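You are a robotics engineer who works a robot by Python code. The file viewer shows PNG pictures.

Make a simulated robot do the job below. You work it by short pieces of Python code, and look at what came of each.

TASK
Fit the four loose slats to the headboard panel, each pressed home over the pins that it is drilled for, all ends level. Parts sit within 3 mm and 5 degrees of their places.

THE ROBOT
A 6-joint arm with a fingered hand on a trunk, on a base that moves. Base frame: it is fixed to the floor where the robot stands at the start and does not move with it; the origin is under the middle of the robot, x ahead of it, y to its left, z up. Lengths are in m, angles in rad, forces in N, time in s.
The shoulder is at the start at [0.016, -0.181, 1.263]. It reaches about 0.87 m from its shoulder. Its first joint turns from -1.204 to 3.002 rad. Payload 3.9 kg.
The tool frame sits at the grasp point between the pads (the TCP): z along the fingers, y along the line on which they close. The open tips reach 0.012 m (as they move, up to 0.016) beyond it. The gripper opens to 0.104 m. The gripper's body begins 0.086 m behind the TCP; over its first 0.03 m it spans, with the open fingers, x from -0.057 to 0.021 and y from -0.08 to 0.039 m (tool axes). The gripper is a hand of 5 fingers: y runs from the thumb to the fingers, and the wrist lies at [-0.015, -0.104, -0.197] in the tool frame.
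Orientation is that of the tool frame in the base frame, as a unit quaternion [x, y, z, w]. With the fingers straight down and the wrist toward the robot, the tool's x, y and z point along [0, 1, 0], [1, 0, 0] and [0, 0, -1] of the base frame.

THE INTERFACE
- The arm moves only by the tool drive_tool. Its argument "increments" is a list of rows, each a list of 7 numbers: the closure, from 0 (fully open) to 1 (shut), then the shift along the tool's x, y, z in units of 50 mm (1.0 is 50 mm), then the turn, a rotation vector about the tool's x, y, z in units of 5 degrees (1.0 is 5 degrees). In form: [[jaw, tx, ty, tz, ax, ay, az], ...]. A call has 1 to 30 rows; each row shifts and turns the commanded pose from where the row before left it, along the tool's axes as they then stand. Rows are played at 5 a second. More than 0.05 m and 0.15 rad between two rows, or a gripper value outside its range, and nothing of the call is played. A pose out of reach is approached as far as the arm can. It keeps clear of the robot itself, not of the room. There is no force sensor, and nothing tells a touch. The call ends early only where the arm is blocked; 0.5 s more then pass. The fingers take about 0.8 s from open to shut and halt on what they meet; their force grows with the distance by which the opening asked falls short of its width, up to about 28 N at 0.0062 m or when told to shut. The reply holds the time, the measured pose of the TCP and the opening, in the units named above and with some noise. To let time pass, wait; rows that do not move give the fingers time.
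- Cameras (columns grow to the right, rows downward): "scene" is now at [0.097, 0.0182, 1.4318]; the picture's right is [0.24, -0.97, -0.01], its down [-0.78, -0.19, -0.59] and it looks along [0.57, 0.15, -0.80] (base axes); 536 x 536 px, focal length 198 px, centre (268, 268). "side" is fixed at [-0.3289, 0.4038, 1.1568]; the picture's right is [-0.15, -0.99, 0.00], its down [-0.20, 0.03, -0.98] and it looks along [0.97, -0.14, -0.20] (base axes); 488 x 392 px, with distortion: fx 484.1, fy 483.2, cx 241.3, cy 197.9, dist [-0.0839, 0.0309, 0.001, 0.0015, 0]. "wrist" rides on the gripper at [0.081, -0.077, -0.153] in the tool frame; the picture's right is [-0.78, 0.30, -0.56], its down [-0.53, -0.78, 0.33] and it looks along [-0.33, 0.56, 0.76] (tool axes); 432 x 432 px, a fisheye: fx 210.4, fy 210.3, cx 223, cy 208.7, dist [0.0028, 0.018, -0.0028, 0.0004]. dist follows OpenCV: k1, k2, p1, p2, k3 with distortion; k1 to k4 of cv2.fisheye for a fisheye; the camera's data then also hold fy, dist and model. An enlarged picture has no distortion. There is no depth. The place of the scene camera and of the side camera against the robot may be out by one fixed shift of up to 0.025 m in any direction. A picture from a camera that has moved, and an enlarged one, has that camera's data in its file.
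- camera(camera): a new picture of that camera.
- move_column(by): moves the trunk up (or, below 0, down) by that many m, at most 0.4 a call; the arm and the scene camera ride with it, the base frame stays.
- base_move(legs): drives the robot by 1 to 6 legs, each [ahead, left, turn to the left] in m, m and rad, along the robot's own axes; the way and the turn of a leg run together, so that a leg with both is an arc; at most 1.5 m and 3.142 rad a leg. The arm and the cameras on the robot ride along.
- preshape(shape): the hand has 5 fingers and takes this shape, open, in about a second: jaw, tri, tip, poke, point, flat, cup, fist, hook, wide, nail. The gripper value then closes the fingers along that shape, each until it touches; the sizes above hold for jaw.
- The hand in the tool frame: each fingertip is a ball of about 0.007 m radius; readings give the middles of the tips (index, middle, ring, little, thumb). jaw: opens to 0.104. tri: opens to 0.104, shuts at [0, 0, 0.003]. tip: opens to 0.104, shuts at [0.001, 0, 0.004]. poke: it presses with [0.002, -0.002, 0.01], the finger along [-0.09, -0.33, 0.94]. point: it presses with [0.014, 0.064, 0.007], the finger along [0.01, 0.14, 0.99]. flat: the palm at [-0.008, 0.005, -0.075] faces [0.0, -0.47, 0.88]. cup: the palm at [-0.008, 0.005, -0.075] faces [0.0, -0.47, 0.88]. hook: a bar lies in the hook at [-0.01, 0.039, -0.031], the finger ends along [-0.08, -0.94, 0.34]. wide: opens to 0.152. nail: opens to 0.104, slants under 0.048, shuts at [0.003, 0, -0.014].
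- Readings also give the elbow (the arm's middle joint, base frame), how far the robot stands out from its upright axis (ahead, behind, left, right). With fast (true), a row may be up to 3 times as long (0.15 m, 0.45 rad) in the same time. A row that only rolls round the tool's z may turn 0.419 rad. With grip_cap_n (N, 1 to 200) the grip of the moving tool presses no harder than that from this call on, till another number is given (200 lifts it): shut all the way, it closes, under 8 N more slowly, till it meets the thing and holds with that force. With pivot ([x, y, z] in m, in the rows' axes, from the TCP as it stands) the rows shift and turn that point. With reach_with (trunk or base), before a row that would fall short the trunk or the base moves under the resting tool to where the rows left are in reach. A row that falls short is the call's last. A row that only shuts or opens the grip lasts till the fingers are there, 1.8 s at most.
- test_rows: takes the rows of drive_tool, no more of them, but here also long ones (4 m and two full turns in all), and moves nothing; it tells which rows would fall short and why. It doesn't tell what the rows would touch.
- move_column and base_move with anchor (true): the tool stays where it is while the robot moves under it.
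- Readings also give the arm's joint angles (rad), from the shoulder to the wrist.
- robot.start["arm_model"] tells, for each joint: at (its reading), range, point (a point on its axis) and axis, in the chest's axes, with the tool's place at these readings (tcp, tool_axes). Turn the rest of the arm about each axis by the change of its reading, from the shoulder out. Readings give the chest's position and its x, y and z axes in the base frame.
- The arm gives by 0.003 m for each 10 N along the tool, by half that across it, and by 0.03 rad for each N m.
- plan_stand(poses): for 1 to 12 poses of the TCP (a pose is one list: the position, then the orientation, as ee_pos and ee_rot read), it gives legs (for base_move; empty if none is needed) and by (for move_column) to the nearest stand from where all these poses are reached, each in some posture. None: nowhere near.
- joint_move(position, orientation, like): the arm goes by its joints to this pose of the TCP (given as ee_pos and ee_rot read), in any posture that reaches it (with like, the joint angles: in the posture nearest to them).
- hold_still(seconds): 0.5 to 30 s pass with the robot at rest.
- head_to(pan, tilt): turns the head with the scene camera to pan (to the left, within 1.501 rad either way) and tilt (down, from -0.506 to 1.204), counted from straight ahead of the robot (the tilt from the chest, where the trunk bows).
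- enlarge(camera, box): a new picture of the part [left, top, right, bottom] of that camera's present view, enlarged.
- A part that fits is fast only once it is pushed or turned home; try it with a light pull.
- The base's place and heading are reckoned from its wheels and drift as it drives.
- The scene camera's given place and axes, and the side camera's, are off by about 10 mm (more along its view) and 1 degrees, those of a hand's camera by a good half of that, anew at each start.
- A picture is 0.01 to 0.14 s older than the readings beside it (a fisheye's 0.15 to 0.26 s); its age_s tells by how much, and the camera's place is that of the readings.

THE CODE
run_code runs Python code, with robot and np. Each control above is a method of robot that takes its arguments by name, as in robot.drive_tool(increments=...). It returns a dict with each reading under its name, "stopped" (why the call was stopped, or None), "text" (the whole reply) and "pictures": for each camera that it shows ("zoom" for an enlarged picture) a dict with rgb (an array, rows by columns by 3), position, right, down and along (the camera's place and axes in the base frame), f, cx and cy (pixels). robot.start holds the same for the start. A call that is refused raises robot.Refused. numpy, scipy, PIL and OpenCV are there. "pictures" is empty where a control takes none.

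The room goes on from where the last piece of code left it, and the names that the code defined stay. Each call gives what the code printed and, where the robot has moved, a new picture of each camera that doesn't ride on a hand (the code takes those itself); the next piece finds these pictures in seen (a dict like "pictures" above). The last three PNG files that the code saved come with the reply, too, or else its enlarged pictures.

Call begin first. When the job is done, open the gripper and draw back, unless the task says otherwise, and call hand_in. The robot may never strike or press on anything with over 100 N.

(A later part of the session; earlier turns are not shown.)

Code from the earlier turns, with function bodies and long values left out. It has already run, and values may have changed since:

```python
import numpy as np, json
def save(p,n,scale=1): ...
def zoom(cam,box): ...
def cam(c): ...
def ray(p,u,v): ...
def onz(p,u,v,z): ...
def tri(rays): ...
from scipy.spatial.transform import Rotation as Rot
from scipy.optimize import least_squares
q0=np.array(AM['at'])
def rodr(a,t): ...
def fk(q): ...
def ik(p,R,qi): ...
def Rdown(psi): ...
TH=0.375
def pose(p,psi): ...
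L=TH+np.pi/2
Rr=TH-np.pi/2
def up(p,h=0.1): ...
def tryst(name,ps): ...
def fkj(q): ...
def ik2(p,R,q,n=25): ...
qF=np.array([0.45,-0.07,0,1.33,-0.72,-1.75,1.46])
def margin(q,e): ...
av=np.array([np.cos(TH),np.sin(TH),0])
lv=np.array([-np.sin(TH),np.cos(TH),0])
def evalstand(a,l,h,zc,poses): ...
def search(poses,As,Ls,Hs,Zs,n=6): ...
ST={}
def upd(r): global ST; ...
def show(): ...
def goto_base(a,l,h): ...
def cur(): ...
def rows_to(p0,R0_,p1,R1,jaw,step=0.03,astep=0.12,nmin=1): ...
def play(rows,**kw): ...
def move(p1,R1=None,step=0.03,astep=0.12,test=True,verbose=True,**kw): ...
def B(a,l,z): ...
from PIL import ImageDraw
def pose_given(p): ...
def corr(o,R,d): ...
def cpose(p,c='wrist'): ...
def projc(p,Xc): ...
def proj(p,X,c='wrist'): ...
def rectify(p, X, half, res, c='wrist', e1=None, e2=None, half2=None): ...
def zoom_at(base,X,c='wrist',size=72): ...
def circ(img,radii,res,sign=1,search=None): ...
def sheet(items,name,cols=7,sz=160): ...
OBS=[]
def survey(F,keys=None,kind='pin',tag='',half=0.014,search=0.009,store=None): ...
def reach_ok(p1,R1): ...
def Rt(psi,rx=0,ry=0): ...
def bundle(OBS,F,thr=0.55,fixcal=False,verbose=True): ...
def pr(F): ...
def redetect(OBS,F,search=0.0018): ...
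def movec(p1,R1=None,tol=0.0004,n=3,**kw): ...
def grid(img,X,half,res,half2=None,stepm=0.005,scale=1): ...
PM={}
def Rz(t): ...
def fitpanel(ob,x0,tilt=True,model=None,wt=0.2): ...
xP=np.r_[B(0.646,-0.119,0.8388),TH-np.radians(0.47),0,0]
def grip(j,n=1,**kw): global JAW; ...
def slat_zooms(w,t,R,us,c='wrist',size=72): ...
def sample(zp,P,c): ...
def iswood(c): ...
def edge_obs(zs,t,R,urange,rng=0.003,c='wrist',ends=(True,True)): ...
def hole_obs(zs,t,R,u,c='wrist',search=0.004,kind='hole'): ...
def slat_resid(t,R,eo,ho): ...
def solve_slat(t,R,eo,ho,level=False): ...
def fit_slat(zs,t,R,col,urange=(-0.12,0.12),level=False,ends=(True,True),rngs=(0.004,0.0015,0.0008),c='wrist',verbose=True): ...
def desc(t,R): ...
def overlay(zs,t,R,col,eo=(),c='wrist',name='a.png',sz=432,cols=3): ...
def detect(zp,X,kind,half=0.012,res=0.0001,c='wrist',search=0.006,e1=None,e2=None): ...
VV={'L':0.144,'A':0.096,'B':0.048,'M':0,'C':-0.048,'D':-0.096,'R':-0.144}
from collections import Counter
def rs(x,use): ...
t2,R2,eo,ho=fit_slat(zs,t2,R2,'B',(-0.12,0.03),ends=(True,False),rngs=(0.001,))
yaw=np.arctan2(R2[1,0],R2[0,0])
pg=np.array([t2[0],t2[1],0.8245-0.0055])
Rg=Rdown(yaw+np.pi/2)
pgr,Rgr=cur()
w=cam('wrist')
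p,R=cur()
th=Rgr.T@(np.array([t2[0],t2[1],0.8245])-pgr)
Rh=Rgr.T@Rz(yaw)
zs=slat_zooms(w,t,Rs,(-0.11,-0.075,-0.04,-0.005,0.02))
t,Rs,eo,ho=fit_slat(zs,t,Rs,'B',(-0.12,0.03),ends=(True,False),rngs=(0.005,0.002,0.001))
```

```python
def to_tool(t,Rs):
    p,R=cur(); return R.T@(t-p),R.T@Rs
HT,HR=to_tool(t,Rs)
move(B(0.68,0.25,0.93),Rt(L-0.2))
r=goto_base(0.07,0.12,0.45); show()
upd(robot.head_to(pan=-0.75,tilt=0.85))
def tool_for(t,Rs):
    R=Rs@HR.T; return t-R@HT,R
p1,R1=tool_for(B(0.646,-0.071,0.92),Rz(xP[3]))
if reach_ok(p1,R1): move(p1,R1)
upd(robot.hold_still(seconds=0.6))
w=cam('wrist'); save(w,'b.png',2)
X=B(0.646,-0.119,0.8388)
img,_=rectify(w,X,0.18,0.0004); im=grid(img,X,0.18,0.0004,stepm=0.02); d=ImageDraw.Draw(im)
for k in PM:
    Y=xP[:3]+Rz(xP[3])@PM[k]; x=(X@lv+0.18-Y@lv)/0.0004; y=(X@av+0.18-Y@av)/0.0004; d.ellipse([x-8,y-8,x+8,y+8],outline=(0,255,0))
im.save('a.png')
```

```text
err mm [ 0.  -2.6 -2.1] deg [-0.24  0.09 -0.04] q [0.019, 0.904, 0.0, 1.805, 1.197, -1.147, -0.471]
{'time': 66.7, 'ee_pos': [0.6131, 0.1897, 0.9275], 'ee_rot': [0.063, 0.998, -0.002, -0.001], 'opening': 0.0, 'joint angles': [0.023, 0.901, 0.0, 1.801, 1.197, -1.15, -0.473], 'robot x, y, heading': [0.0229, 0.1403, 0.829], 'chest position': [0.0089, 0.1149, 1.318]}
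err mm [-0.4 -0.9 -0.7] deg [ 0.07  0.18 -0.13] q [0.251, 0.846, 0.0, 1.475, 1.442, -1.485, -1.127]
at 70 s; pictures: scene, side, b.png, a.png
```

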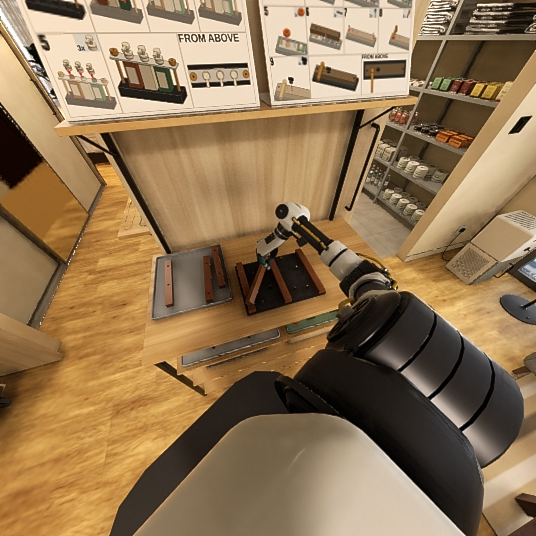

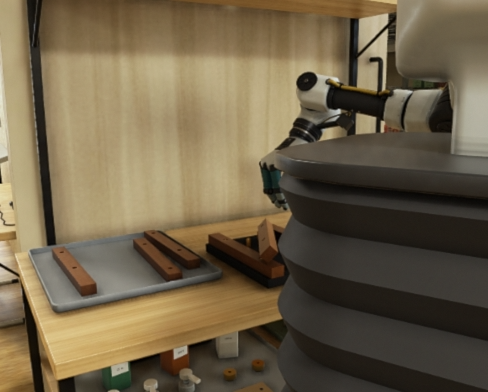

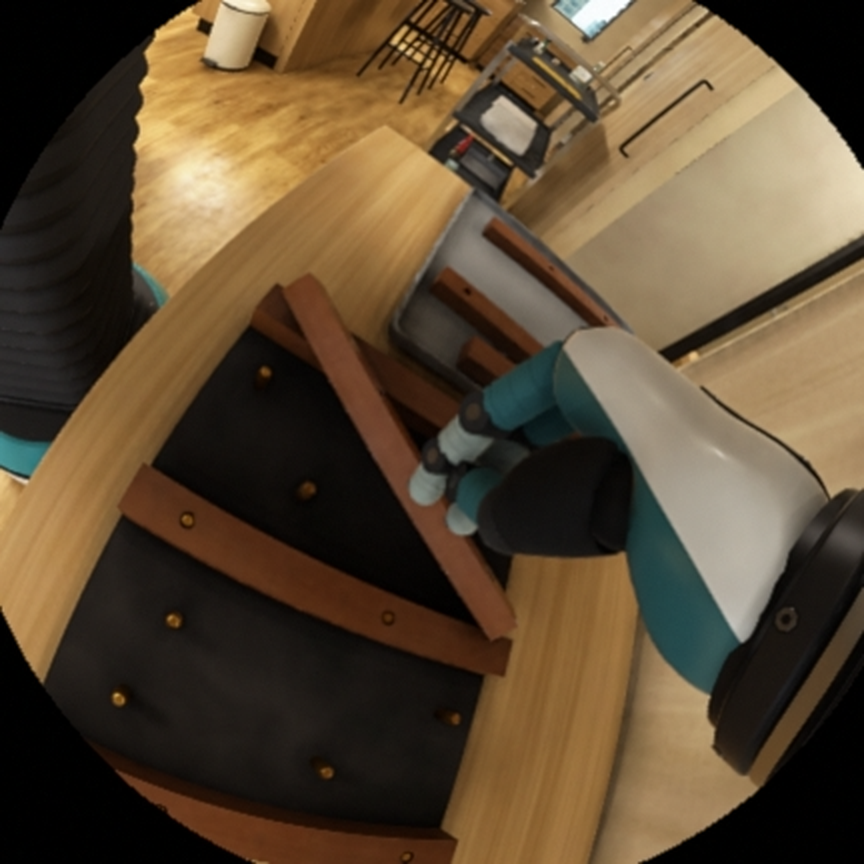

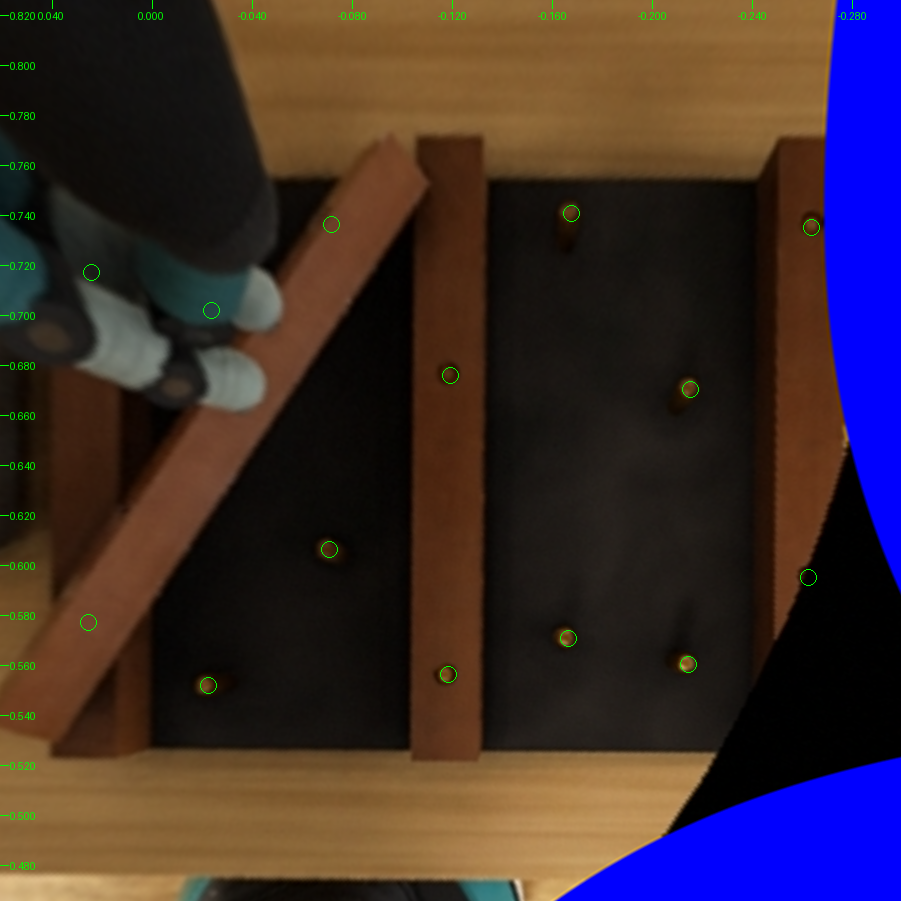

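```python
print(ST['fingertips'],ST['opening'])
save(zoom('scene',[230,235,310,315]),'a.png',1.6)
save(zoom('side',[200,190,300,290]),'b.png',2)
save(zoom('wrist',[115,120,275,340]),'c.png',2)
```

```text
[[0.0099, -0.0016, 0.0012], [-0.0102, -0.0064, -0.001], [-0.0246, -0.0035, -0.0656], [-0.0368, -0.0052, -0.0707], [0.0026, 0.0113, -0.0031]] 0.0
at 70 s; pictures: a.png, b.png, c.png
```

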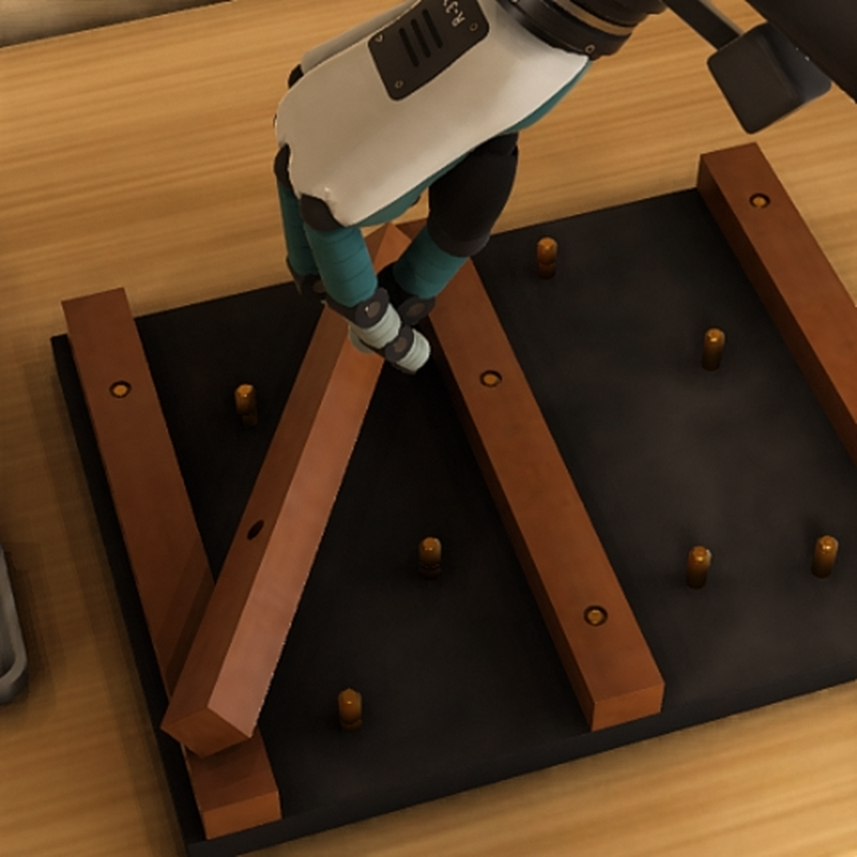

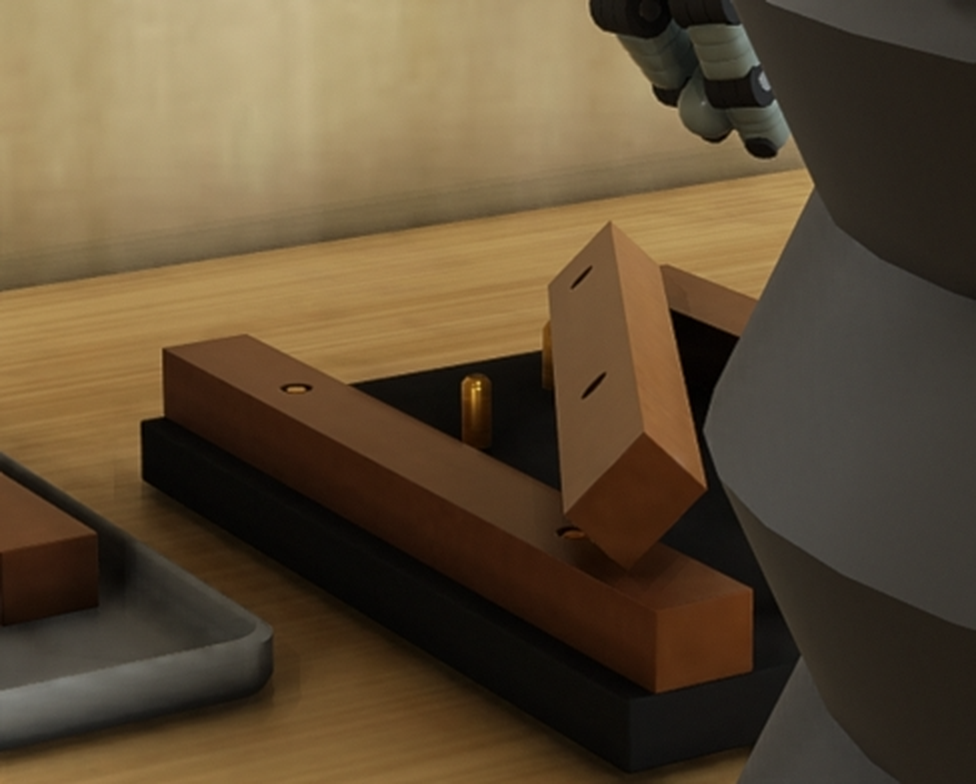

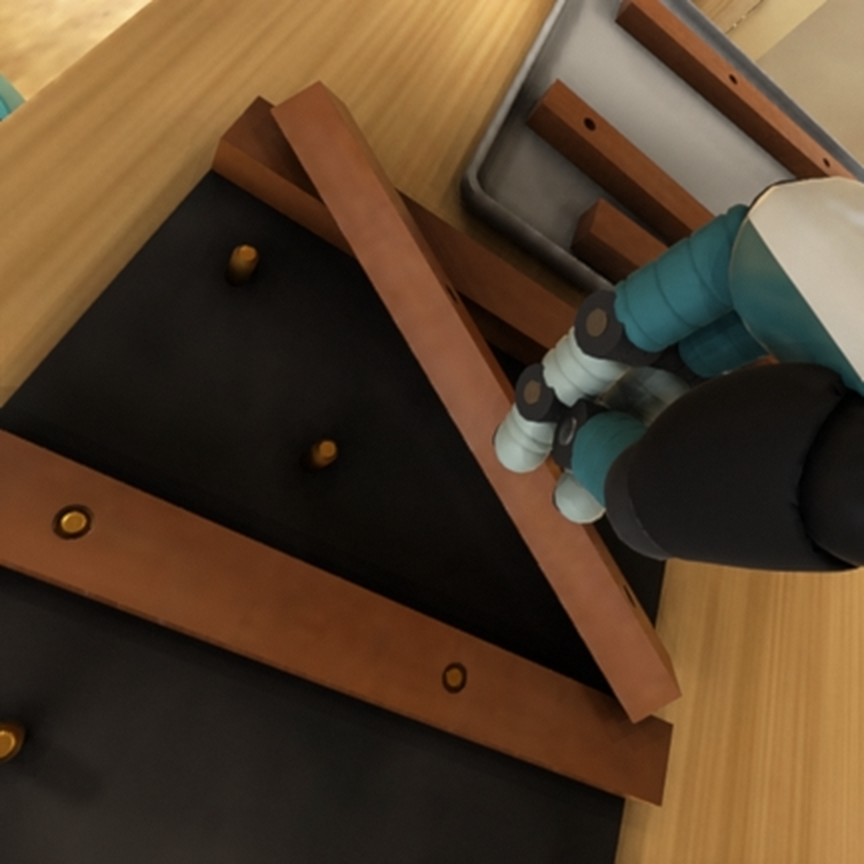

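```python
move(B(0.62,-0.05,0.97),Rt(L-0.3))
upd(robot.preshape(shape='jaw')); JAW=0
grip(0.55,2)
r=goto_base(0.09,0.28,0.76); show()
upd(robot.head_to(pan=-0.6,tilt=0.85))
t1,R1_=B(0.780,0.332,0.8245),Rz(TH+np.pi+0.015)
p1,R1=B(0.78,0.332,0.87),Rt(L+0.015)
if reach_ok(p1,R1): move(p1,R1)
upd(robot.hold_still(seconds=0.5))
w=cam('wrist')
zs=slat_zooms(w,t1,R1_,(0.11,0.07,0.03,-0.01))
t1,R1_,eo,ho=fit_slat(zs,t1,R1_,'D',(-0.02,0.12),ends=(False,True),level=True,rngs=(0.006,0.002,0.001)); print(desc(t1,R1_)); overlay(zs,t1,R1_,'D',eo,cols=2)
```

```text
err mm [-0.6 -1.3  1.4] deg [ 0.   -0.11 -0.05] q [-0.012, 1.093, 0.0, 1.883, 1.449, -1.147, -0.595]
jaw 0.55 opening 0.0468 [[0.0061, 0.0315, 0.0038], [-0.0106, 0.0309, 0.0038], [-0.0271, 0.0304, 0.0007], [-0.0431, 0.0331, -0.0106], [0.0003, -0.031, 0.0029]]
{'time': 75.9, 'ee_pos': [0.5119, 0.5058, 0.9702], 'ee_rot': [-0.191, 0.982, 0.0, 0.002], 'opening': 0.0468, 'joint angles': [-0.012, 1.093, 0.0, 1.883, 1.45, -1.148, -0.6], 'robot x, y, heading': [-0.0168, 0.295, 1.129], 'chest position': [-0.0253, 0.2668, 1.3185]}
err mm [ 2.  -0.2 -1.2] deg [0.09 0.13 0.14] q [0.689, 0.555, 0.0, 0.845, 1.028, -1.374, -1.241]
D {'topl': 19, 'botl': 20, 'topr': 20, 'end1': 3} holes [(0.83, np.float64(4.3))] med|r| 0.033 max 1.26 hole res [-0.63 -0.03 -0.07]
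a 0.7800 l 0.3294 z 0.8207 yaw -178.92 pitch(far up) 0.00 roll(left up) -0.00
at 80 s; pictures: scene, side, a.png
```

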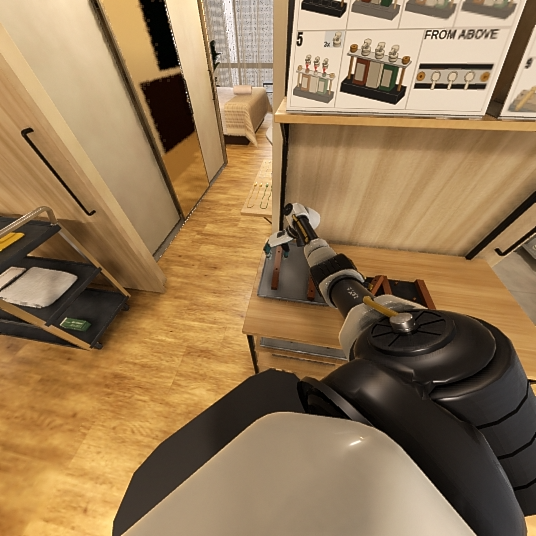

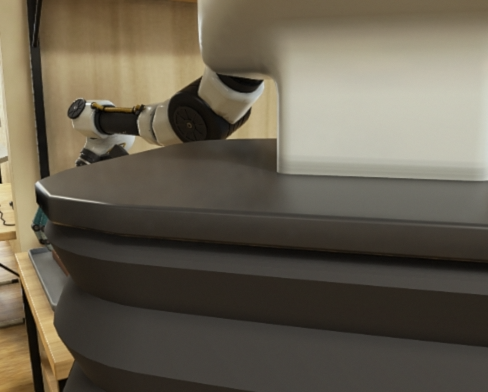

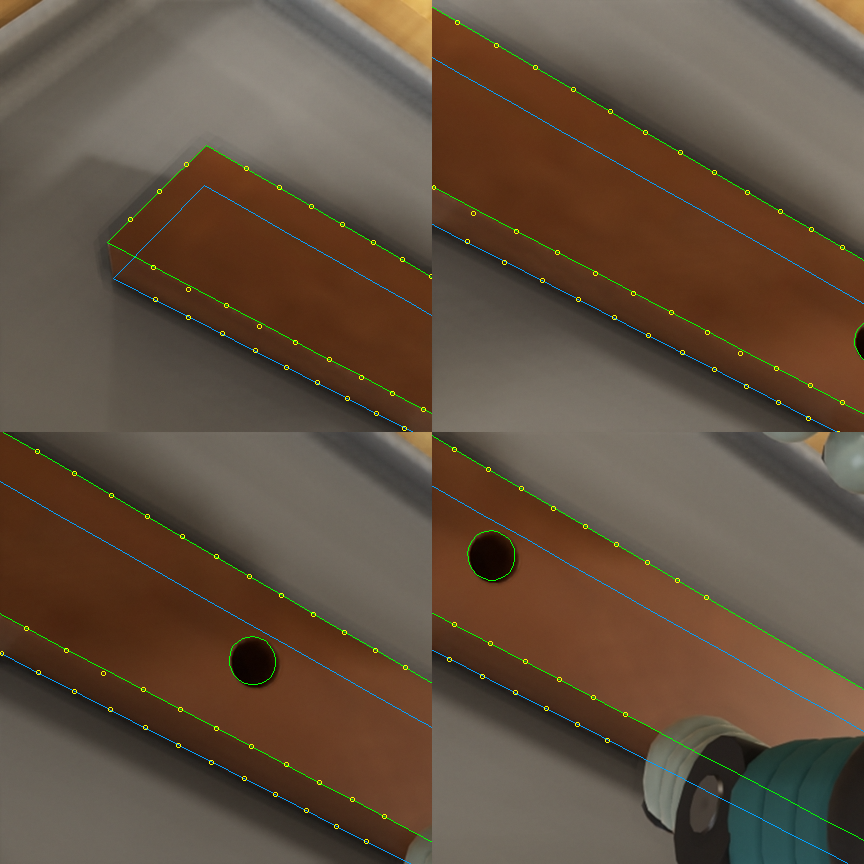

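```python
def solve_slat(t,R,eo,ho,level=False):
    def PR(x): return t+x[:3],Rot.from_rotvec(x[3:]).as_matrix()@R
    cnt=Counter((d['name'],d['Xs'][0]>0.06,d['Xs'][0]<-0.06) for d in eo)
    W=np.r_[[1/np.sqrt(max(1,cnt[(d['name'],d['Xs'][0]>0.06,d['Xs'][0]<-0.06)])) for d in eo],[0.5]*(3*len(ho))]
    def f(x):
        r=slat_resid(*PR(x),eo,ho); r=np.sign(r)*0.25*np.sqrt(np.log1p((r/0.25)**2))
        return np.r_[r*W,x[3:5]*(1e4 if level else 1.0),x[:3]*5]
    s=least_squares(f,np.zeros(6),x_scale=0.001)
    t2,R2=PR(s.x); return t2,R2,slat_resid(t2,R2,eo,ho)
t1,R1_,eo,ho=fit_slat(zs,t1,R1_,'D',(-0.02,0.12),ends=(False,True),level=True,rngs=(0.001,0.001)); print(desc(t1,R1_))
yaw=np.arctan2(-R1_[1,0],-R1_[0,0])
pg=np.array([t1[0],t1[1],0.8190]); Rg=Rdown(yaw+np.pi/2)
move(pg+[0,0,0.02],Rg); move(pg,Rg,step=0.007)
grip(0.68,2,grip_cap_n=8); grip(1.0,3,grip_cap_n=8)
pgr,Rgr=cur(); print(pgr-pg)
move(pgr+[0,0,0.007],Rgr,step=0.004)
def meas_hand(col,t,Rs,flip=False,name='a.png',rngs=(0.004,0.0015,0.001)):
    w=cam('wrist'); s=-1 if flip else 1
    zs=slat_zooms(w,t,Rs,[s*u for u in (-0.105,-0.06,-0.02,0.115)])
    t,Rs,eo,ho=fit_slat(zs,t,Rs,col,rngs=rngs); overlay(zs,t,Rs,col,eo,cols=2,name=name)
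    ht,hr=to_tool(t,Rs); print(desc(t,Rs),'| in tool',np.round(ht*1000,1),'open',ST['opening'])
    return t,Rs
t,Rs=np.array([t1[0],t1[1],0.823+0.007]),R1_
t,Rs=meas_hand('D',t,Rs,True,'a.png')
for i in range(3):
    upd(robot.hold_still(seconds=4)); print(ST['opening'],ST['fingertips'])
t,Rs=meas_hand('D',t,Rs,True,'b.png')
save(cam('wrist'),'c.png',1.5)
```

```text
D {'topl': 19, 'botl': 20, 'topr': 20, 'end1': 3} holes [(0.83, np.float64(4.3))] med|r| 0.046 max 0.84 hole res [-0.42  0.02 -0.03]
a 0.7801 l 0.3293 z 0.8211 yaw -178.91 pitch(far up) 0.00 roll(left up) -0.00
err mm [0.9 1.9 0.2] deg [ 0.09  0.13 -0.2 ] q [0.742, 0.529, 0.0, 0.674, 1.012, -1.306, -1.349]
err mm [-1.5 -0.9  0.7] deg [-0.16 -0.38  0.39] q [0.911, 0.501, 0.0, 0.325, 0.979, -1.211, -1.545]
jaw 0.68 opening 0.0341 [[0.0062, 0.0243, 0.0038], [-0.0111, 0.023, 0.004], [-0.0271, 0.0246, -0.0004], [-0.0428, 0.0267, -0.0118], [0.0002, -0.0233, 0.0029]]
jaw 1.0 opening 0.0218 [[0.0061, 0.0175, 0.0042], [-0.0113, 0.0171, 0.0032], [-0.0272, 0.0154, 0.0007], [-0.0423, 0.0133, -0.0115], [0.0008, -0.0202, 0.0031]]
[-0.0016 -0.0009  0.0006]
err mm [ 1.4  1.9 -2.5] deg [ 0.02 -0.11  0.  ] q [0.798, 0.511, 0.0, 0.538, 0.997, -1.262, -1.435]
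D {'topl': 16, 'botl': 22, 'topr': 16, 'end1': 3} holes [(0.8, np.float64(4.3))] med|r| 0.023 max 0.12 hole res [-0.03  0.06  0.03]
a 0.7797 l 0.3293 z 0.8297 yaw 178.25 pitch(far up) -0.12 roll(left up) 0.19 | in tool [ 0.5 -1.  -5.6] open 0.0217
0.021 [[0.0061, 0.0175, 0.0042], [-0.0113, 0.0171, 0.0032], [-0.0273, 0.0171, 0.0008], [-0.0423, 0.0133, -0.0115], [0.0003, -0.0204, 0.0029]]
0.0213 [[0.0061, 0.0175, 0.0042], [-0.0113, 0.0171, 0.0032], [-0.0273, 0.0171, 0.0008], [-0.0423, 0.0133, -0.0115], [0.0003, -0.0204, 0.0029]]
0.0207 [[0.0061, 0.0175, 0.0042], [-0.0096, 0.0176, 0.0037], [-0.0287, 0.0163, 0.0013], [-0.0423, 0.0133, -0.0115], [-0.0004, -0.0212, 0.0035]]
D {'topl': 16, 'botl': 20, 'topr': 18, 'end1': 3} holes [(0.81, np.float64(4.3))] med|r| 0.013 max 0.17 hole res [-0.02  0.08  0.05]
a 0.7801 l 0.3293 z 0.8298 yaw 178.72 pitch(far up) -0.37 roll(left up) 0.76 | in tool [ 0.3 -1.1 -5.6] open 0.0207
at 97 s; pictures: scene, side, a.png, b.png, c.png
```

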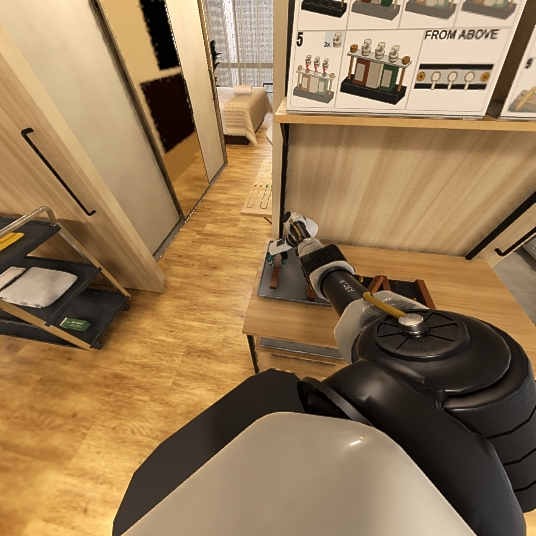

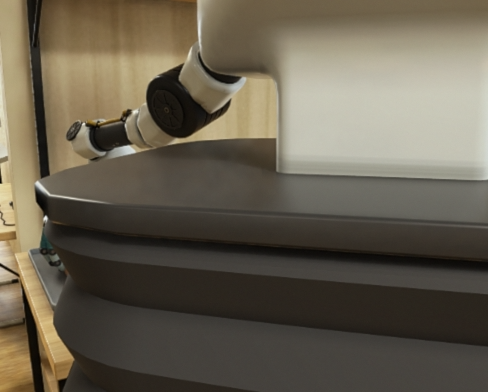

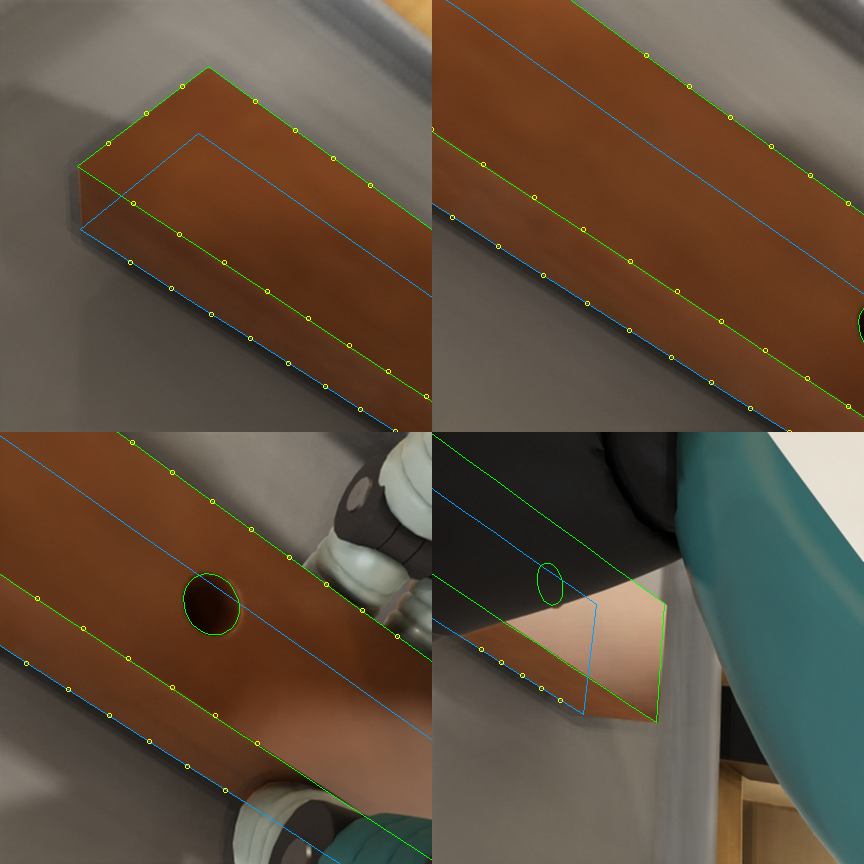

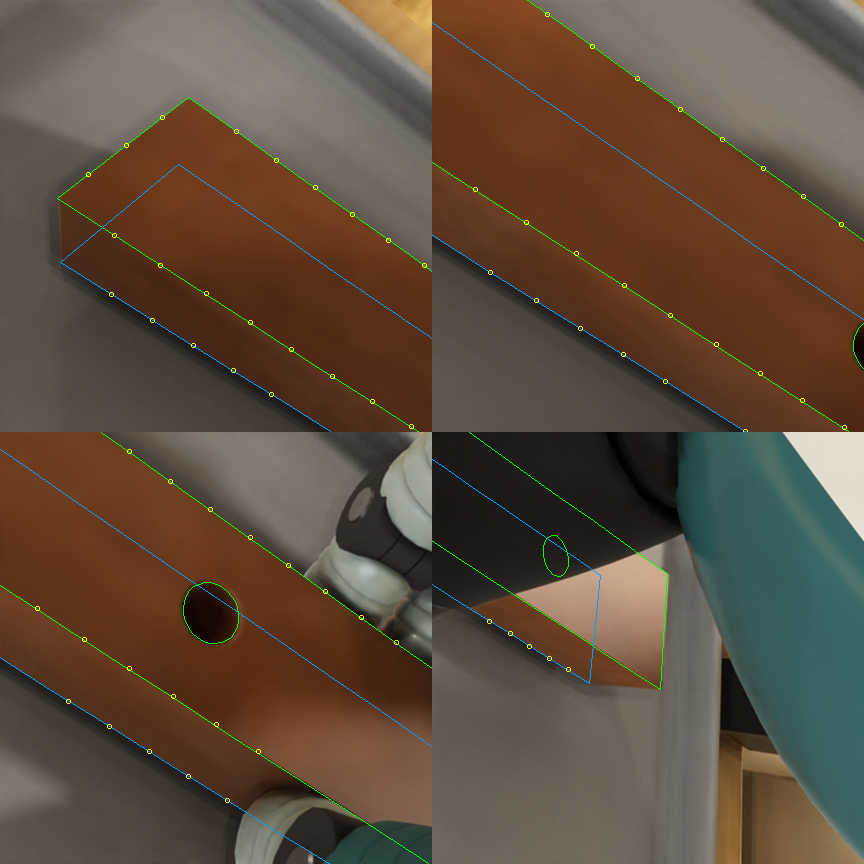

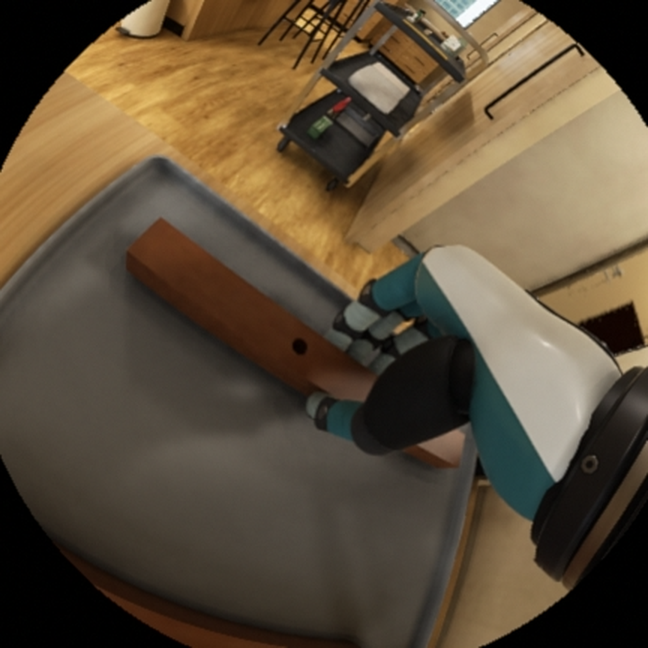

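```python
def iswood(c):
    r,g,b=c; return r>18 and ((r>1.55*g and g>1.1*b) or (r>1.2*g and g<1.5*b and r>1.4*b))
HT,HR=to_tool(t,Rs)
def held():
    p,R=cur(); return p+R@HT,R@HR
def hand_desc(HT,HR,flip=False):
    Rn=HR@Rz(np.pi) if flip else HR
    D=np.diag([-1,1,-1.]); return 'tool mm %s rot deg (tool xyz) %s'%(np.round(HT*1000,2),np.round(np.degrees(Rot.from_matrix(Rn@D.T).as_rotvec()),2))
print(hand_desc(HT,HR,True))
for i in range(3):
    p,R=cur()
    move(p+[0,0,0.008],R,verbose=False); move(p+[0,0,0.008]-0.012*lv,R,verbose=False); move(p+[0,0,0.008],R,verbose=False); move(p,R,verbose=False)
    upd(robot.hold_still(seconds=8))
    t,Rs=meas_hand('D',*held(),True,'a.png',rngs=(0.003,0.001)); HT,HR=to_tool(t,Rs); print(ST['time'],hand_desc(HT,HR,True),ST['fingertips'])
```

```text
tool mm [ 0.31 -1.14 -5.58] rot deg (tool xyz) [ 0.48 -0.05  2.75]
D {'topl': 24, 'botl': 22, 'topr': 19, 'end-1': 3, 'end1': 3} holes [(0.81, np.float64(4.3))] med|r| 0.042 max 0.41 hole res [-0.01  0.07  0.04]
a 0.7806 l 0.3310 z 0.8293 yaw 178.41 pitch(far up) -0.46 roll(left up) 0.69 | in tool [-1.1 -0.8 -5.4] open 0.0204
108.7 tool mm [-1.15 -0.76 -5.35] rot deg (tool xyz) [ 0.41 -0.14  3.06] [[0.0061, 0.0175, 0.0042], [-0.0109, 0.0168, 0.0036], [-0.0273, 0.0155, 0.0013], [-0.0423, 0.0133, -0.0115], [-0.0004, -0.0212, 0.0035]]
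D {'topl': 24, 'botl': 22, 'topr': 19, 'end-1': 3, 'end1': 3} holes [(0.81, np.float64(4.3))] med|r| 0.012 max 0.16 hole res [-0.02  0.08  0.04]
a 0.7817 l 0.3315 z 0.8271 yaw 178.46 pitch(far up) -0.48 roll(left up) 0.76 | in tool [-1.7 -0.3 -4.8] open 0.0204
119.5 tool mm [-1.74 -0.32 -4.83] rot deg (tool xyz) [ 0.51 -0.28  2.91] [[0.0061, 0.0175, 0.0042], [-0.0109, 0.0168, 0.0036], [-0.0273, 0.0155, 0.0013], [-0.0423, 0.0133, -0.0115], [-0.0004, -0.0212, 0.0035]]
D {'topl': 24, 'botl': 21, 'topr': 19, 'end-1': 3, 'end1': 3} holes [(0.8, np.float64(4.3))] med|r| 0.009 max 0.36 hole res [-0.02  0.07  0.04]
a 0.7821 l 0.3300 z 0.8264 yaw 178.51 pitch(far up) 0.25 roll(left up) 0.17 | in tool [-1.9 -0.6 -3.8] open 0.0206
130.4 tool mm [-1.86 -0.56 -3.79] rot deg (tool xyz) [0.03 0.35 2.85] [[0.0061, 0.0175, 0.0042], [-0.0109, 0.0168, 0.0036], [-0.0282, 0.0165, 0.0007], [-0.0423, 0.0133, -0.0115], [-0.0004, -0.0212, 0.0035]]
at 130 s; pictures: scene, side, a.png
```

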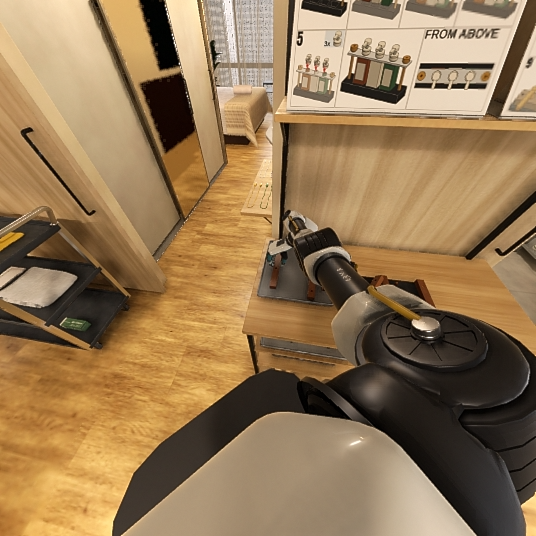

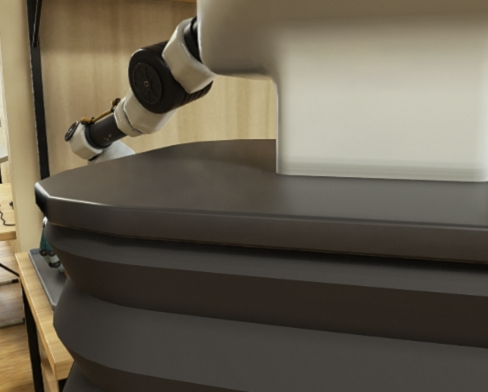

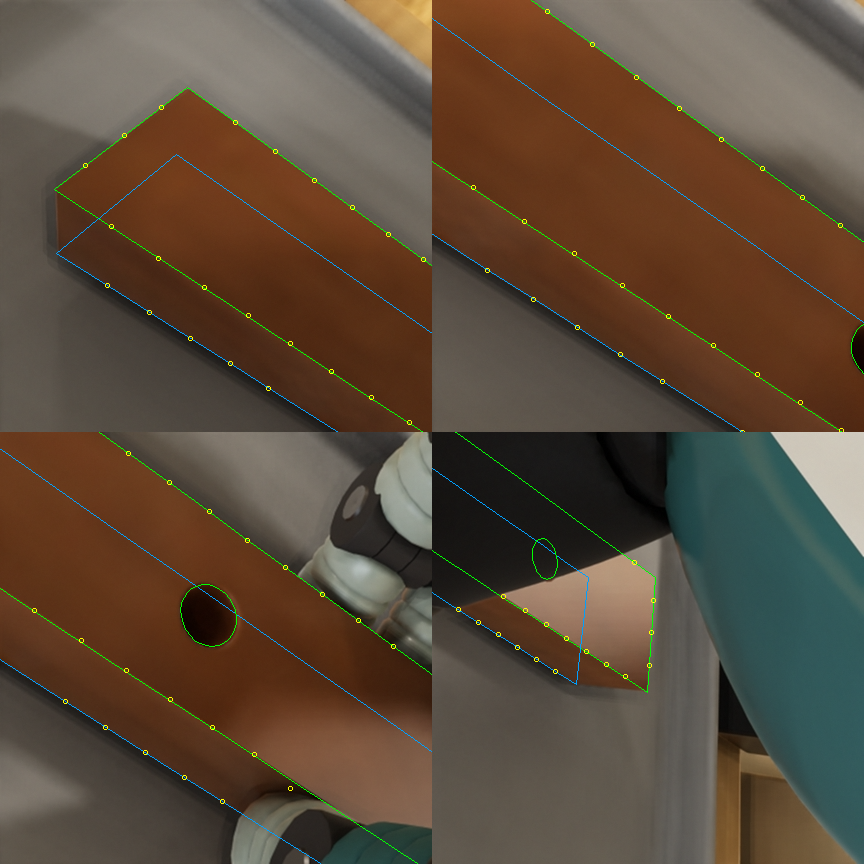

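```python
seen_t=set();CT=[]
for d in OBS:
    if d['tag'] in seen_t: continue
    seen_t.add(d['tag']); p,R=d['tool']; o,Rc=d['given']; CT.append((R.T@(o-p),Rot.from_matrix(R.T@Rc).as_rotvec())); print(np.round(CT[-1][0]*1000,2),np.round(np.degrees(CT[-1][1]),2))
w=cam('wrist'); o,Rc=pose_given(w); p,R=cur(); print('now',np.round(R.T@(o-p)*1000,2),np.round(np.degrees(Rot.from_matrix(R.T@Rc).as_rotvec()),2))
def incam(t,Rs):
    o,Rc=pose_given(cam('wrist')); Rt_=Rc@RCT.T; p=o-Rt_@PCT
    return Rt_.T@(t-p),Rt_.T@Rs
PCT=np.mean([c[0] for c in CT],0); RCT=Rot.from_rotvec(np.mean([c[1] for c in CT],0)).as_matrix()
print(ST['time'],hand_desc(*incam(t,Rs),True))
p,R=cur(); move(p+[0,0,0.005],R)
for i in range(3):
    t,Rs=meas_hand('D',*held(),True,'a.png',rngs=(0.003,0.001)); HT,HR=to_tool(t,Rs); print(ST['time'],hand_desc(*incam(t,Rs),True),ST['fingertips'])
    if i<2: upd(robot.hold_still(seconds=8))
```

```text
[  81.4   -78.15 -151.23] [-38.39  38.48 143.71]
[  80.59  -76.47 -152.05] [-38.59  38.5  143.7 ]
[  80.91  -77.25 -150.36] [-38.58  38.45 143.61]
[  82.96  -75.11 -150.39] [-38.69  38.54 143.53]
[  81.87  -74.74 -152.65] [-38.46  38.31 143.69]
[  81.55  -74.33 -153.03] [-38.68  38.45 143.63]
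[  82.89  -75.52 -150.49] [-38.42  38.58 143.6 ]
[  81.64  -77.07 -153.03] [-38.75  38.43 143.71]
now [  80.31  -76.67 -152.05] [-38.46  38.63 143.59]
130.4 tool mm [-0.76 -0.33 -3.39] rot deg (tool xyz) [0.12 0.27 2.94]
err mm [ 1.9  0.5 -0.2] deg [-0.11 -0.02 -0.  ] q [0.867, 0.506, 0.0, 0.428, 0.981, -1.246, -1.485]
D {'topl': 24, 'botl': 22, 'topr': 19, 'end-1': 3, 'end1': 3} holes [(0.81, np.float64(4.3))] med|r| 0.006 max 0.38 hole res [-0.03  0.08  0.05]
a 0.7843 l 0.3296 z 0.8314 yaw 178.51 pitch(far up) 0.10 roll(left up) 0.37 | in tool [-2.  -0.7 -3.9] open 0.0206
131.0 tool mm [-0.79 -0.33 -3.39] rot deg (tool xyz) [0.26 0.22 2.95] [[0.0061, 0.0175, 0.0042], [-0.0109, 0.0168, 0.0036], [-0.0282, 0.0165, 0.0007], [-0.0423, 0.0133, -0.0115], [-0.0004, -0.0212, 0.0035]]
D {'topl': 24, 'botl': 22, 'topr': 19, 'end-1': 3, 'end1': 3} holes [(0.81, np.float64(4.3))] med|r| 0.013 max 0.33 hole res [-0.02  0.06  0.04]
a 0.7844 l 0.3296 z 0.8315 yaw 178.29 pitch(far up) 0.02 roll(left up) -0.08 | in tool [-2.1 -0.8 -4. ] open 0.0207
139.0 tool mm [-0.77 -0.48 -3.41] rot deg (tool xyz) [-0.18  0.13  3.15] [[0.0061, 0.0175, 0.0042], [-0.011, 0.0167, 0.0042], [-0.0282, 0.0165, 0.0007], [-0.0423, 0.0133, -0.0115], [-0.0004, -0.0212, 0.0035]]
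D {'topl': 24, 'botl': 22, 'topr': 19, 'end-1': 3, 'end1': 3} holes [(0.82, np.float64(4.3))] med|r| 0.009 max 0.60 hole res [-0.03  0.08  0.05]
a 0.7841 l 0.3296 z 0.8315 yaw 177.75 pitch(far up) -0.27 roll(left up) -0.19 | in tool [-1.7 -0.8 -4. ] open 0.0207
147.0 tool mm [-0.42 -0.5  -3.41] rot deg (tool xyz) [-0.28 -0.16  3.69] [[0.0061, 0.0175, 0.0042], [-0.011, 0.0167, 0.0042], [-0.0271, 0.0147, 0.0009], [-0.0423, 0.0133, -0.0115], [-0.0004, -0.0212, 0.0035]]
at 147 s; pictures: scene, side, a.png
```

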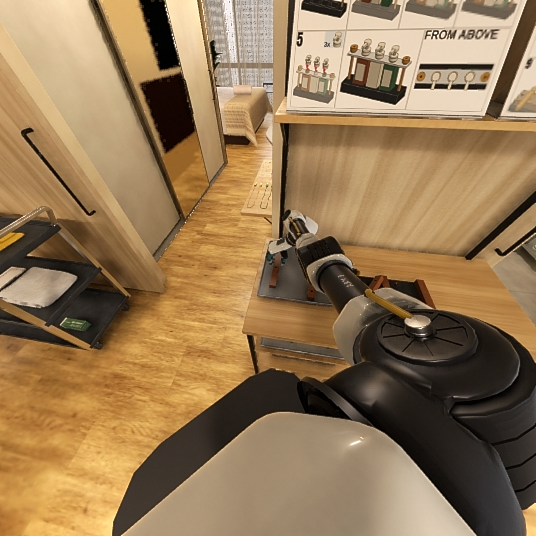

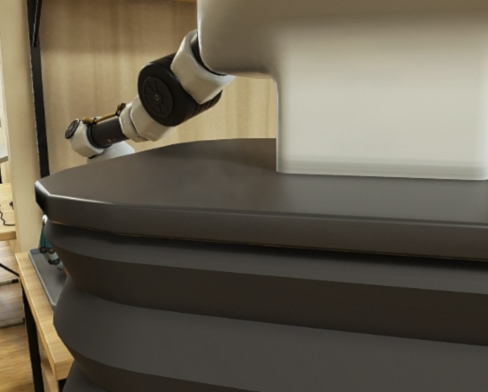

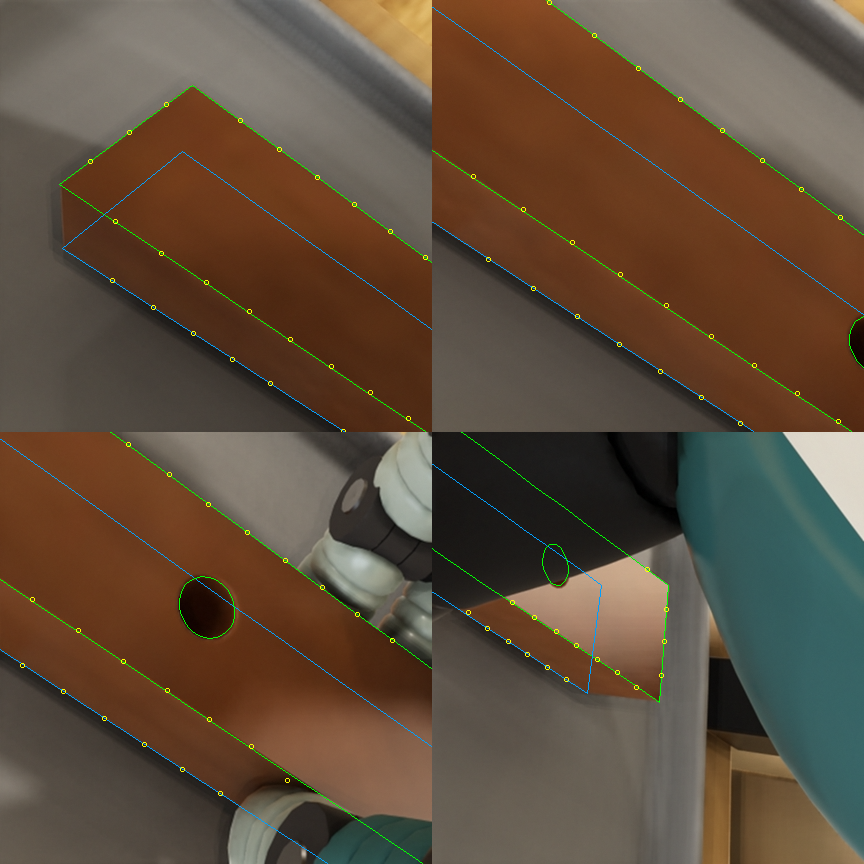

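```python
PCT=np.array([0.0812,-0.0767,-0.1526])
_cache={}
def cur():
    key=id(ST),ST['time']
    if _cache.get('k')!=key:
        w=cam('wrist'); o,Rc=pose_given(w); R=Rc@RCT.T; _cache.update(k=key,v=(o-R@PCT,R))
    return _cache['v'][0].copy(),_cache['v'][1].copy()
HT,HR=to_tool(t,Rs); print(hand_desc(HT,HR,True))
def colpos(c,z=0.8388): return np.r_[(xP[:3]+Rz(xP[3])@np.array([0,VV[c],0]))[:2],z]
for c in 'DCA':
    print(c); search([(colpos(c,0.84),Rr),(colpos(c,0.92),Rr)],(0.03,0.06,0.09),VV[c]-0.119+np.array([0.15,0.2,0.25,0.3,0.35,0.4,0.45]),(-0.3,-0.15,0,0.15,0.3),(1.318,1.35),5)
```

```text
tool mm [-0.95 -1.12 -4.36] rot deg (tool xyz) [-0.28 -0.16  3.69]
D
(0.42, 0.09, np.float64(0.24), 0.15, 1.35, array([0.42, 0.43]))
(0.4, 0.06, np.float64(0.24), 0.3, 1.35, array([0.4 , 0.42]))
(0.39, 0.09, np.float64(0.19), 0, 1.318, array([0.43, 0.39]))
(0.37, 0.09, np.float64(0.19), 0.15, 1.35, array([0.52, 0.37]))
(0.36, 0.06, np.float64(0.19), 0.15, 1.318, array([0.43, 0.36]))
C
(0.42, 0.09, np.float64(0.28), 0.15, 1.35, array([0.42, 0.43]))
(0.39, 0.06, np.float64(0.28), 0.3, 1.35, array([0.39, 0.42]))
(0.39, 0.09, np.float64(0.23), 0, 1.318, array([0.43, 0.39]))
(0.37, 0.09, np.float64(0.23), 0.15, 1.35, array([0.52, 0.37]))
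(0.36, 0.06, np.float64(0.23), 0.15, 1.318, array([0.42, 0.36]))
A
(0.41, 0.09, np.float64(0.43), 0.15, 1.35, array([0.41, 0.44]))
(0.39, 0.09, np.float64(0.38), 0, 1.318, array([0.42, 0.39]))
(0.38, 0.06, np.float64(0.43), 0.3, 1.35, array([0.38, 0.43]))
(0.37, 0.09, np.float64(0.38), 0.15, 1.35, array([0.51, 0.37]))
(0.36, 0.06, np.float64(0.38), 0.15, 1.318, array([0.41, 0.36]))
at 147 s; pictures: none, as the robot has not moved
```

```python
def jac(q):
    pp,RR,ax,pt=fkj(q); return np.r_[np.cross(ax,pp-pt).T,0.3*ax.T]
def follow(q,wps,n=12):
    # wps: list of (p,psi) in chest frame
    q=np.array(q,float);worst=9;sv=9;trace=[]
    for (pa,sa),(pb,sb) in zip(wps[:-1],wps[1:]):
        for s in np.linspace(0,1,n+1)[1:]:
            qn,e=ik2(np.array(pa)*(1-s)+np.array(pb)*s,Rdown(sa*(1-s)+sb*s),q)
            if e>1e-3 or np.abs(qn-q).max()>0.7: return None,-1,0,trace
            q=qn;worst=min(worst,margin(q,e));sv=min(sv,np.linalg.svd(jac(q))[1][-1]);trace.append(q.copy())
    return q,worst,sv,trace
def chest():
    return np.array(ST['chest position']),np.array(ST['chest axes']).T
c0,Rc0=chest(); p,R=cur(); pc=Rc0.T@(p-c0); ps=np.arctan2(*(Rc0.T@R[:,1])[[1,0]]); print(pc,ps,ST['joint angles'])
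print('det natural',np.linalg.det(jac(np.array(ST['joint angles']))),'det flipped',np.linalg.det(jac(qF)),'start',np.linalg.det(jac(q0)))
res=[]
for x in (0.42,0.48,0.54,0.6):
  for y in (-0.1,-0.2,-0.3,-0.4):
    for z in (-0.30,-0.38):
        P=[x,y,z]
        q,m,sv,tr=follow(ST['joint angles'],[(pc+[0,0,0.02],ps),(P,ps),(P,-0.4),(P,-1.0),([0.55,-0.45,-0.39],-1.69)])
        res.append((round(float(sv),3),round(float(m),2),P,None if q is None else np.round(q,2),len(tr)))
res.sort(key=lambda r:-r[0])
for r in res[:14]: print(r)
```

```text
[ 0.5671 -0.4359 -0.4878] 0.8393146187653499 [0.867, 0.506, 0.0, 0.424, 0.983, -1.246, -1.485]
det natural -9.663393592487063e-05 det flipped -0.0011304972730428987 start -2.1177380216835342e-05
(0.062, -0.59, [0.42, -0.1, -0.3], array([ 0.64,  0.24,  0.  ,  1.04, -0.46, -1.67,  1.5 ]), 48)
(0.062, -0.43, [0.42, -0.1, -0.38], array([ 0.64,  0.24,  0.  ,  1.04, -0.46, -1.67,  1.5 ]), 48)
(0.061, -0.34, [0.48, -0.1, -0.3], array([ 0.64,  0.24,  0.  ,  1.04, -0.46, -1.67,  1.5 ]), 48)
(0.058, -0.25, [0.48, -0.1, -0.38], array([ 0.64,  0.24,  0.  ,  1.04, -0.46, -1.67,  1.5 ]), 48)
(0.057, -0.06, [0.42, -0.2, -0.38], array([ 0.64,  0.24,  0.  ,  1.04, -0.46, -1.67,  1.5 ]), 48)
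(0.057, -0.18, [0.54, -0.1, -0.3], array([ 0.64,  0.24,  0.  ,  1.04, -0.46, -1.67,  1.5 ]), 48)
(0.056, -0.01, [0.48, -0.2, -0.3], array([ 0.64,  0.24,  0.  ,  1.04, -0.46, -1.67,  1.5 ]), 48)
(0.054, -0.12, [0.42, -0.2, -0.3], array([ 0.64,  0.24,  0.  ,  1.04, -0.46, -1.67,  1.5 ]), 48)
(0.054, -0.13, [0.54, -0.1, -0.38], array([ 0.64,  0.24,  0.  ,  1.04, -0.46, -1.67,  1.5 ]), 48)
(0.053, 0.03, [0.48, -0.2, -0.38], array([ 0.64,  0.24,  0.  ,  1.04, -0.46, -1.67,  1.5 ]), 48)
(0.053, -0.07, [0.6, -0.1, -0.3], array([ 0.64,  0.24,  0.  ,  1.04, -0.46, -1.67,  1.5 ]), 48)
(0.052, 0.27, [0.42, -0.3, -0.38], array([ 0.64,  0.24,  0.  ,  1.04, -0.46, -1.67,  1.5 ]), 48)
(0.052, 0.08, [0.54, -0.2, -0.3], array([ 0.64,  0.24,  0.  ,  1.04, -0.46, -1.67,  1.5 ]), 48)
(0.051, 0.18, [0.48, -0.3, -0.3], array([ 0.64,  0.24,  0.  ,  1.04, -0.46, -1.67,  1.5 ]), 48)
at 147 s; pictures: none, as the robot has not moved
```

```python
def from_chest(pc,psi):
    c0,Rc0=chest(); hd=ST['robot x, y, heading'][2]
    return c0+Rz(hd)@np.array(pc),Rdown(hd+psi)
def gripok():
    print('t',ST['time'],'opening',ST['opening'],ST['fingertips'])
    assert ST['opening']>0.017,'grip lost'
p,R=cur(); move(p+[0,0,0.025],R,step=0.01)
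move(B(0.745,0.315,0.86),R,step=0.015); gripok()
upd(robot.base_move(legs=[[0,0,-0.08]])); gripok()
t,Rs=meas_hand('D',*held(),True,'a.png',rngs=(0.003,0.001)); HT,HR=to_tool(t,Rs); print(hand_desc(HT,HR,True))
p,R=cur(); move([p[0],p[1],0.925],R,step=0.02); gripok()
p1,R1=from_chest([0.49,-0.36,-0.39],0.5); print(p1@av,p1@lv,p1[2])
if reach_ok(p1,R1): move(p1,R1,step=0.02,astep=0.08)
gripok()
```

```text
err mm [-2.5 -1.4  1.6] deg [0.01 0.07 0.  ] q [0.705, 0.541, 0.0, 0.775, 1.016, -1.344, -1.293]
err mm [ 0.1  0.5 -1.4] deg [ 0.05  0.03 -0.06] q [0.456, 0.611, 0.0, 1.152, 1.112, -1.363, -1.108]
t 150.0 opening 0.0222 [[0.0061, 0.0175, 0.0042], [-0.011, 0.0167, 0.0042], [-0.0282, 0.0165, 0.0007], [-0.0423, 0.0133, -0.0115], [-0.0004, -0.0212, 0.0035]]
t 151.0 opening 0.0222 [[0.0061, 0.0175, 0.0042], [-0.011, 0.0167, 0.0042], [-0.0282, 0.0165, 0.0007], [-0.0423, 0.0133, -0.0115], [-0.0004, -0.0212, 0.0035]]
D {'topl': 24, 'botl': 21, 'topr': 20, 'end-1': 3, 'end1': 3} holes [(0.83, np.float64(4.3))] med|r| 0.026 max 0.44 hole res [-0.04  0.09  0.05]
a 0.7477 l 0.2618 z 0.8637 yaw 174.02 pitch(far up) 0.19 roll(left up) 0.50 | in tool [-1.5 -1.  -4.6] open 0.0222
tool mm [-1.48 -0.97 -4.62] rot deg (tool xyz) [0.39 0.31 2.77]
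err mm [1.1 0.1 1. ] deg [-0.04 -0.08  0.05] q [0.443, 0.693, 0.0, 1.346, 1.164, -1.456, -0.948]
t 152.2 opening 0.0222 [[0.0061, 0.0175, 0.0042], [-0.011, 0.0167, 0.0042], [-0.0282, 0.0165, 0.0007], [-0.0423, 0.0133, -0.0115], [-0.0004, -0.0212, 0.0035]]
0.6804817306342584 0.28546353806753255 0.928
err mm [-2.4 -0.3  0. ] deg [ 0.06  0.16 -0.12] q [0.106, 0.707, 0.0, 1.827, 0.942, -1.253, -0.326]
t 154.3 opening 0.0206 [[0.0048, 0.0172, 0.0036], [-0.011, 0.0167, 0.0042], [-0.0283, 0.0155, 0.0003], [-0.0423, 0.0133, -0.0115], [0.0, -0.0204, 0.0024]]
at 154 s; pictures: scene, side, a.png
```

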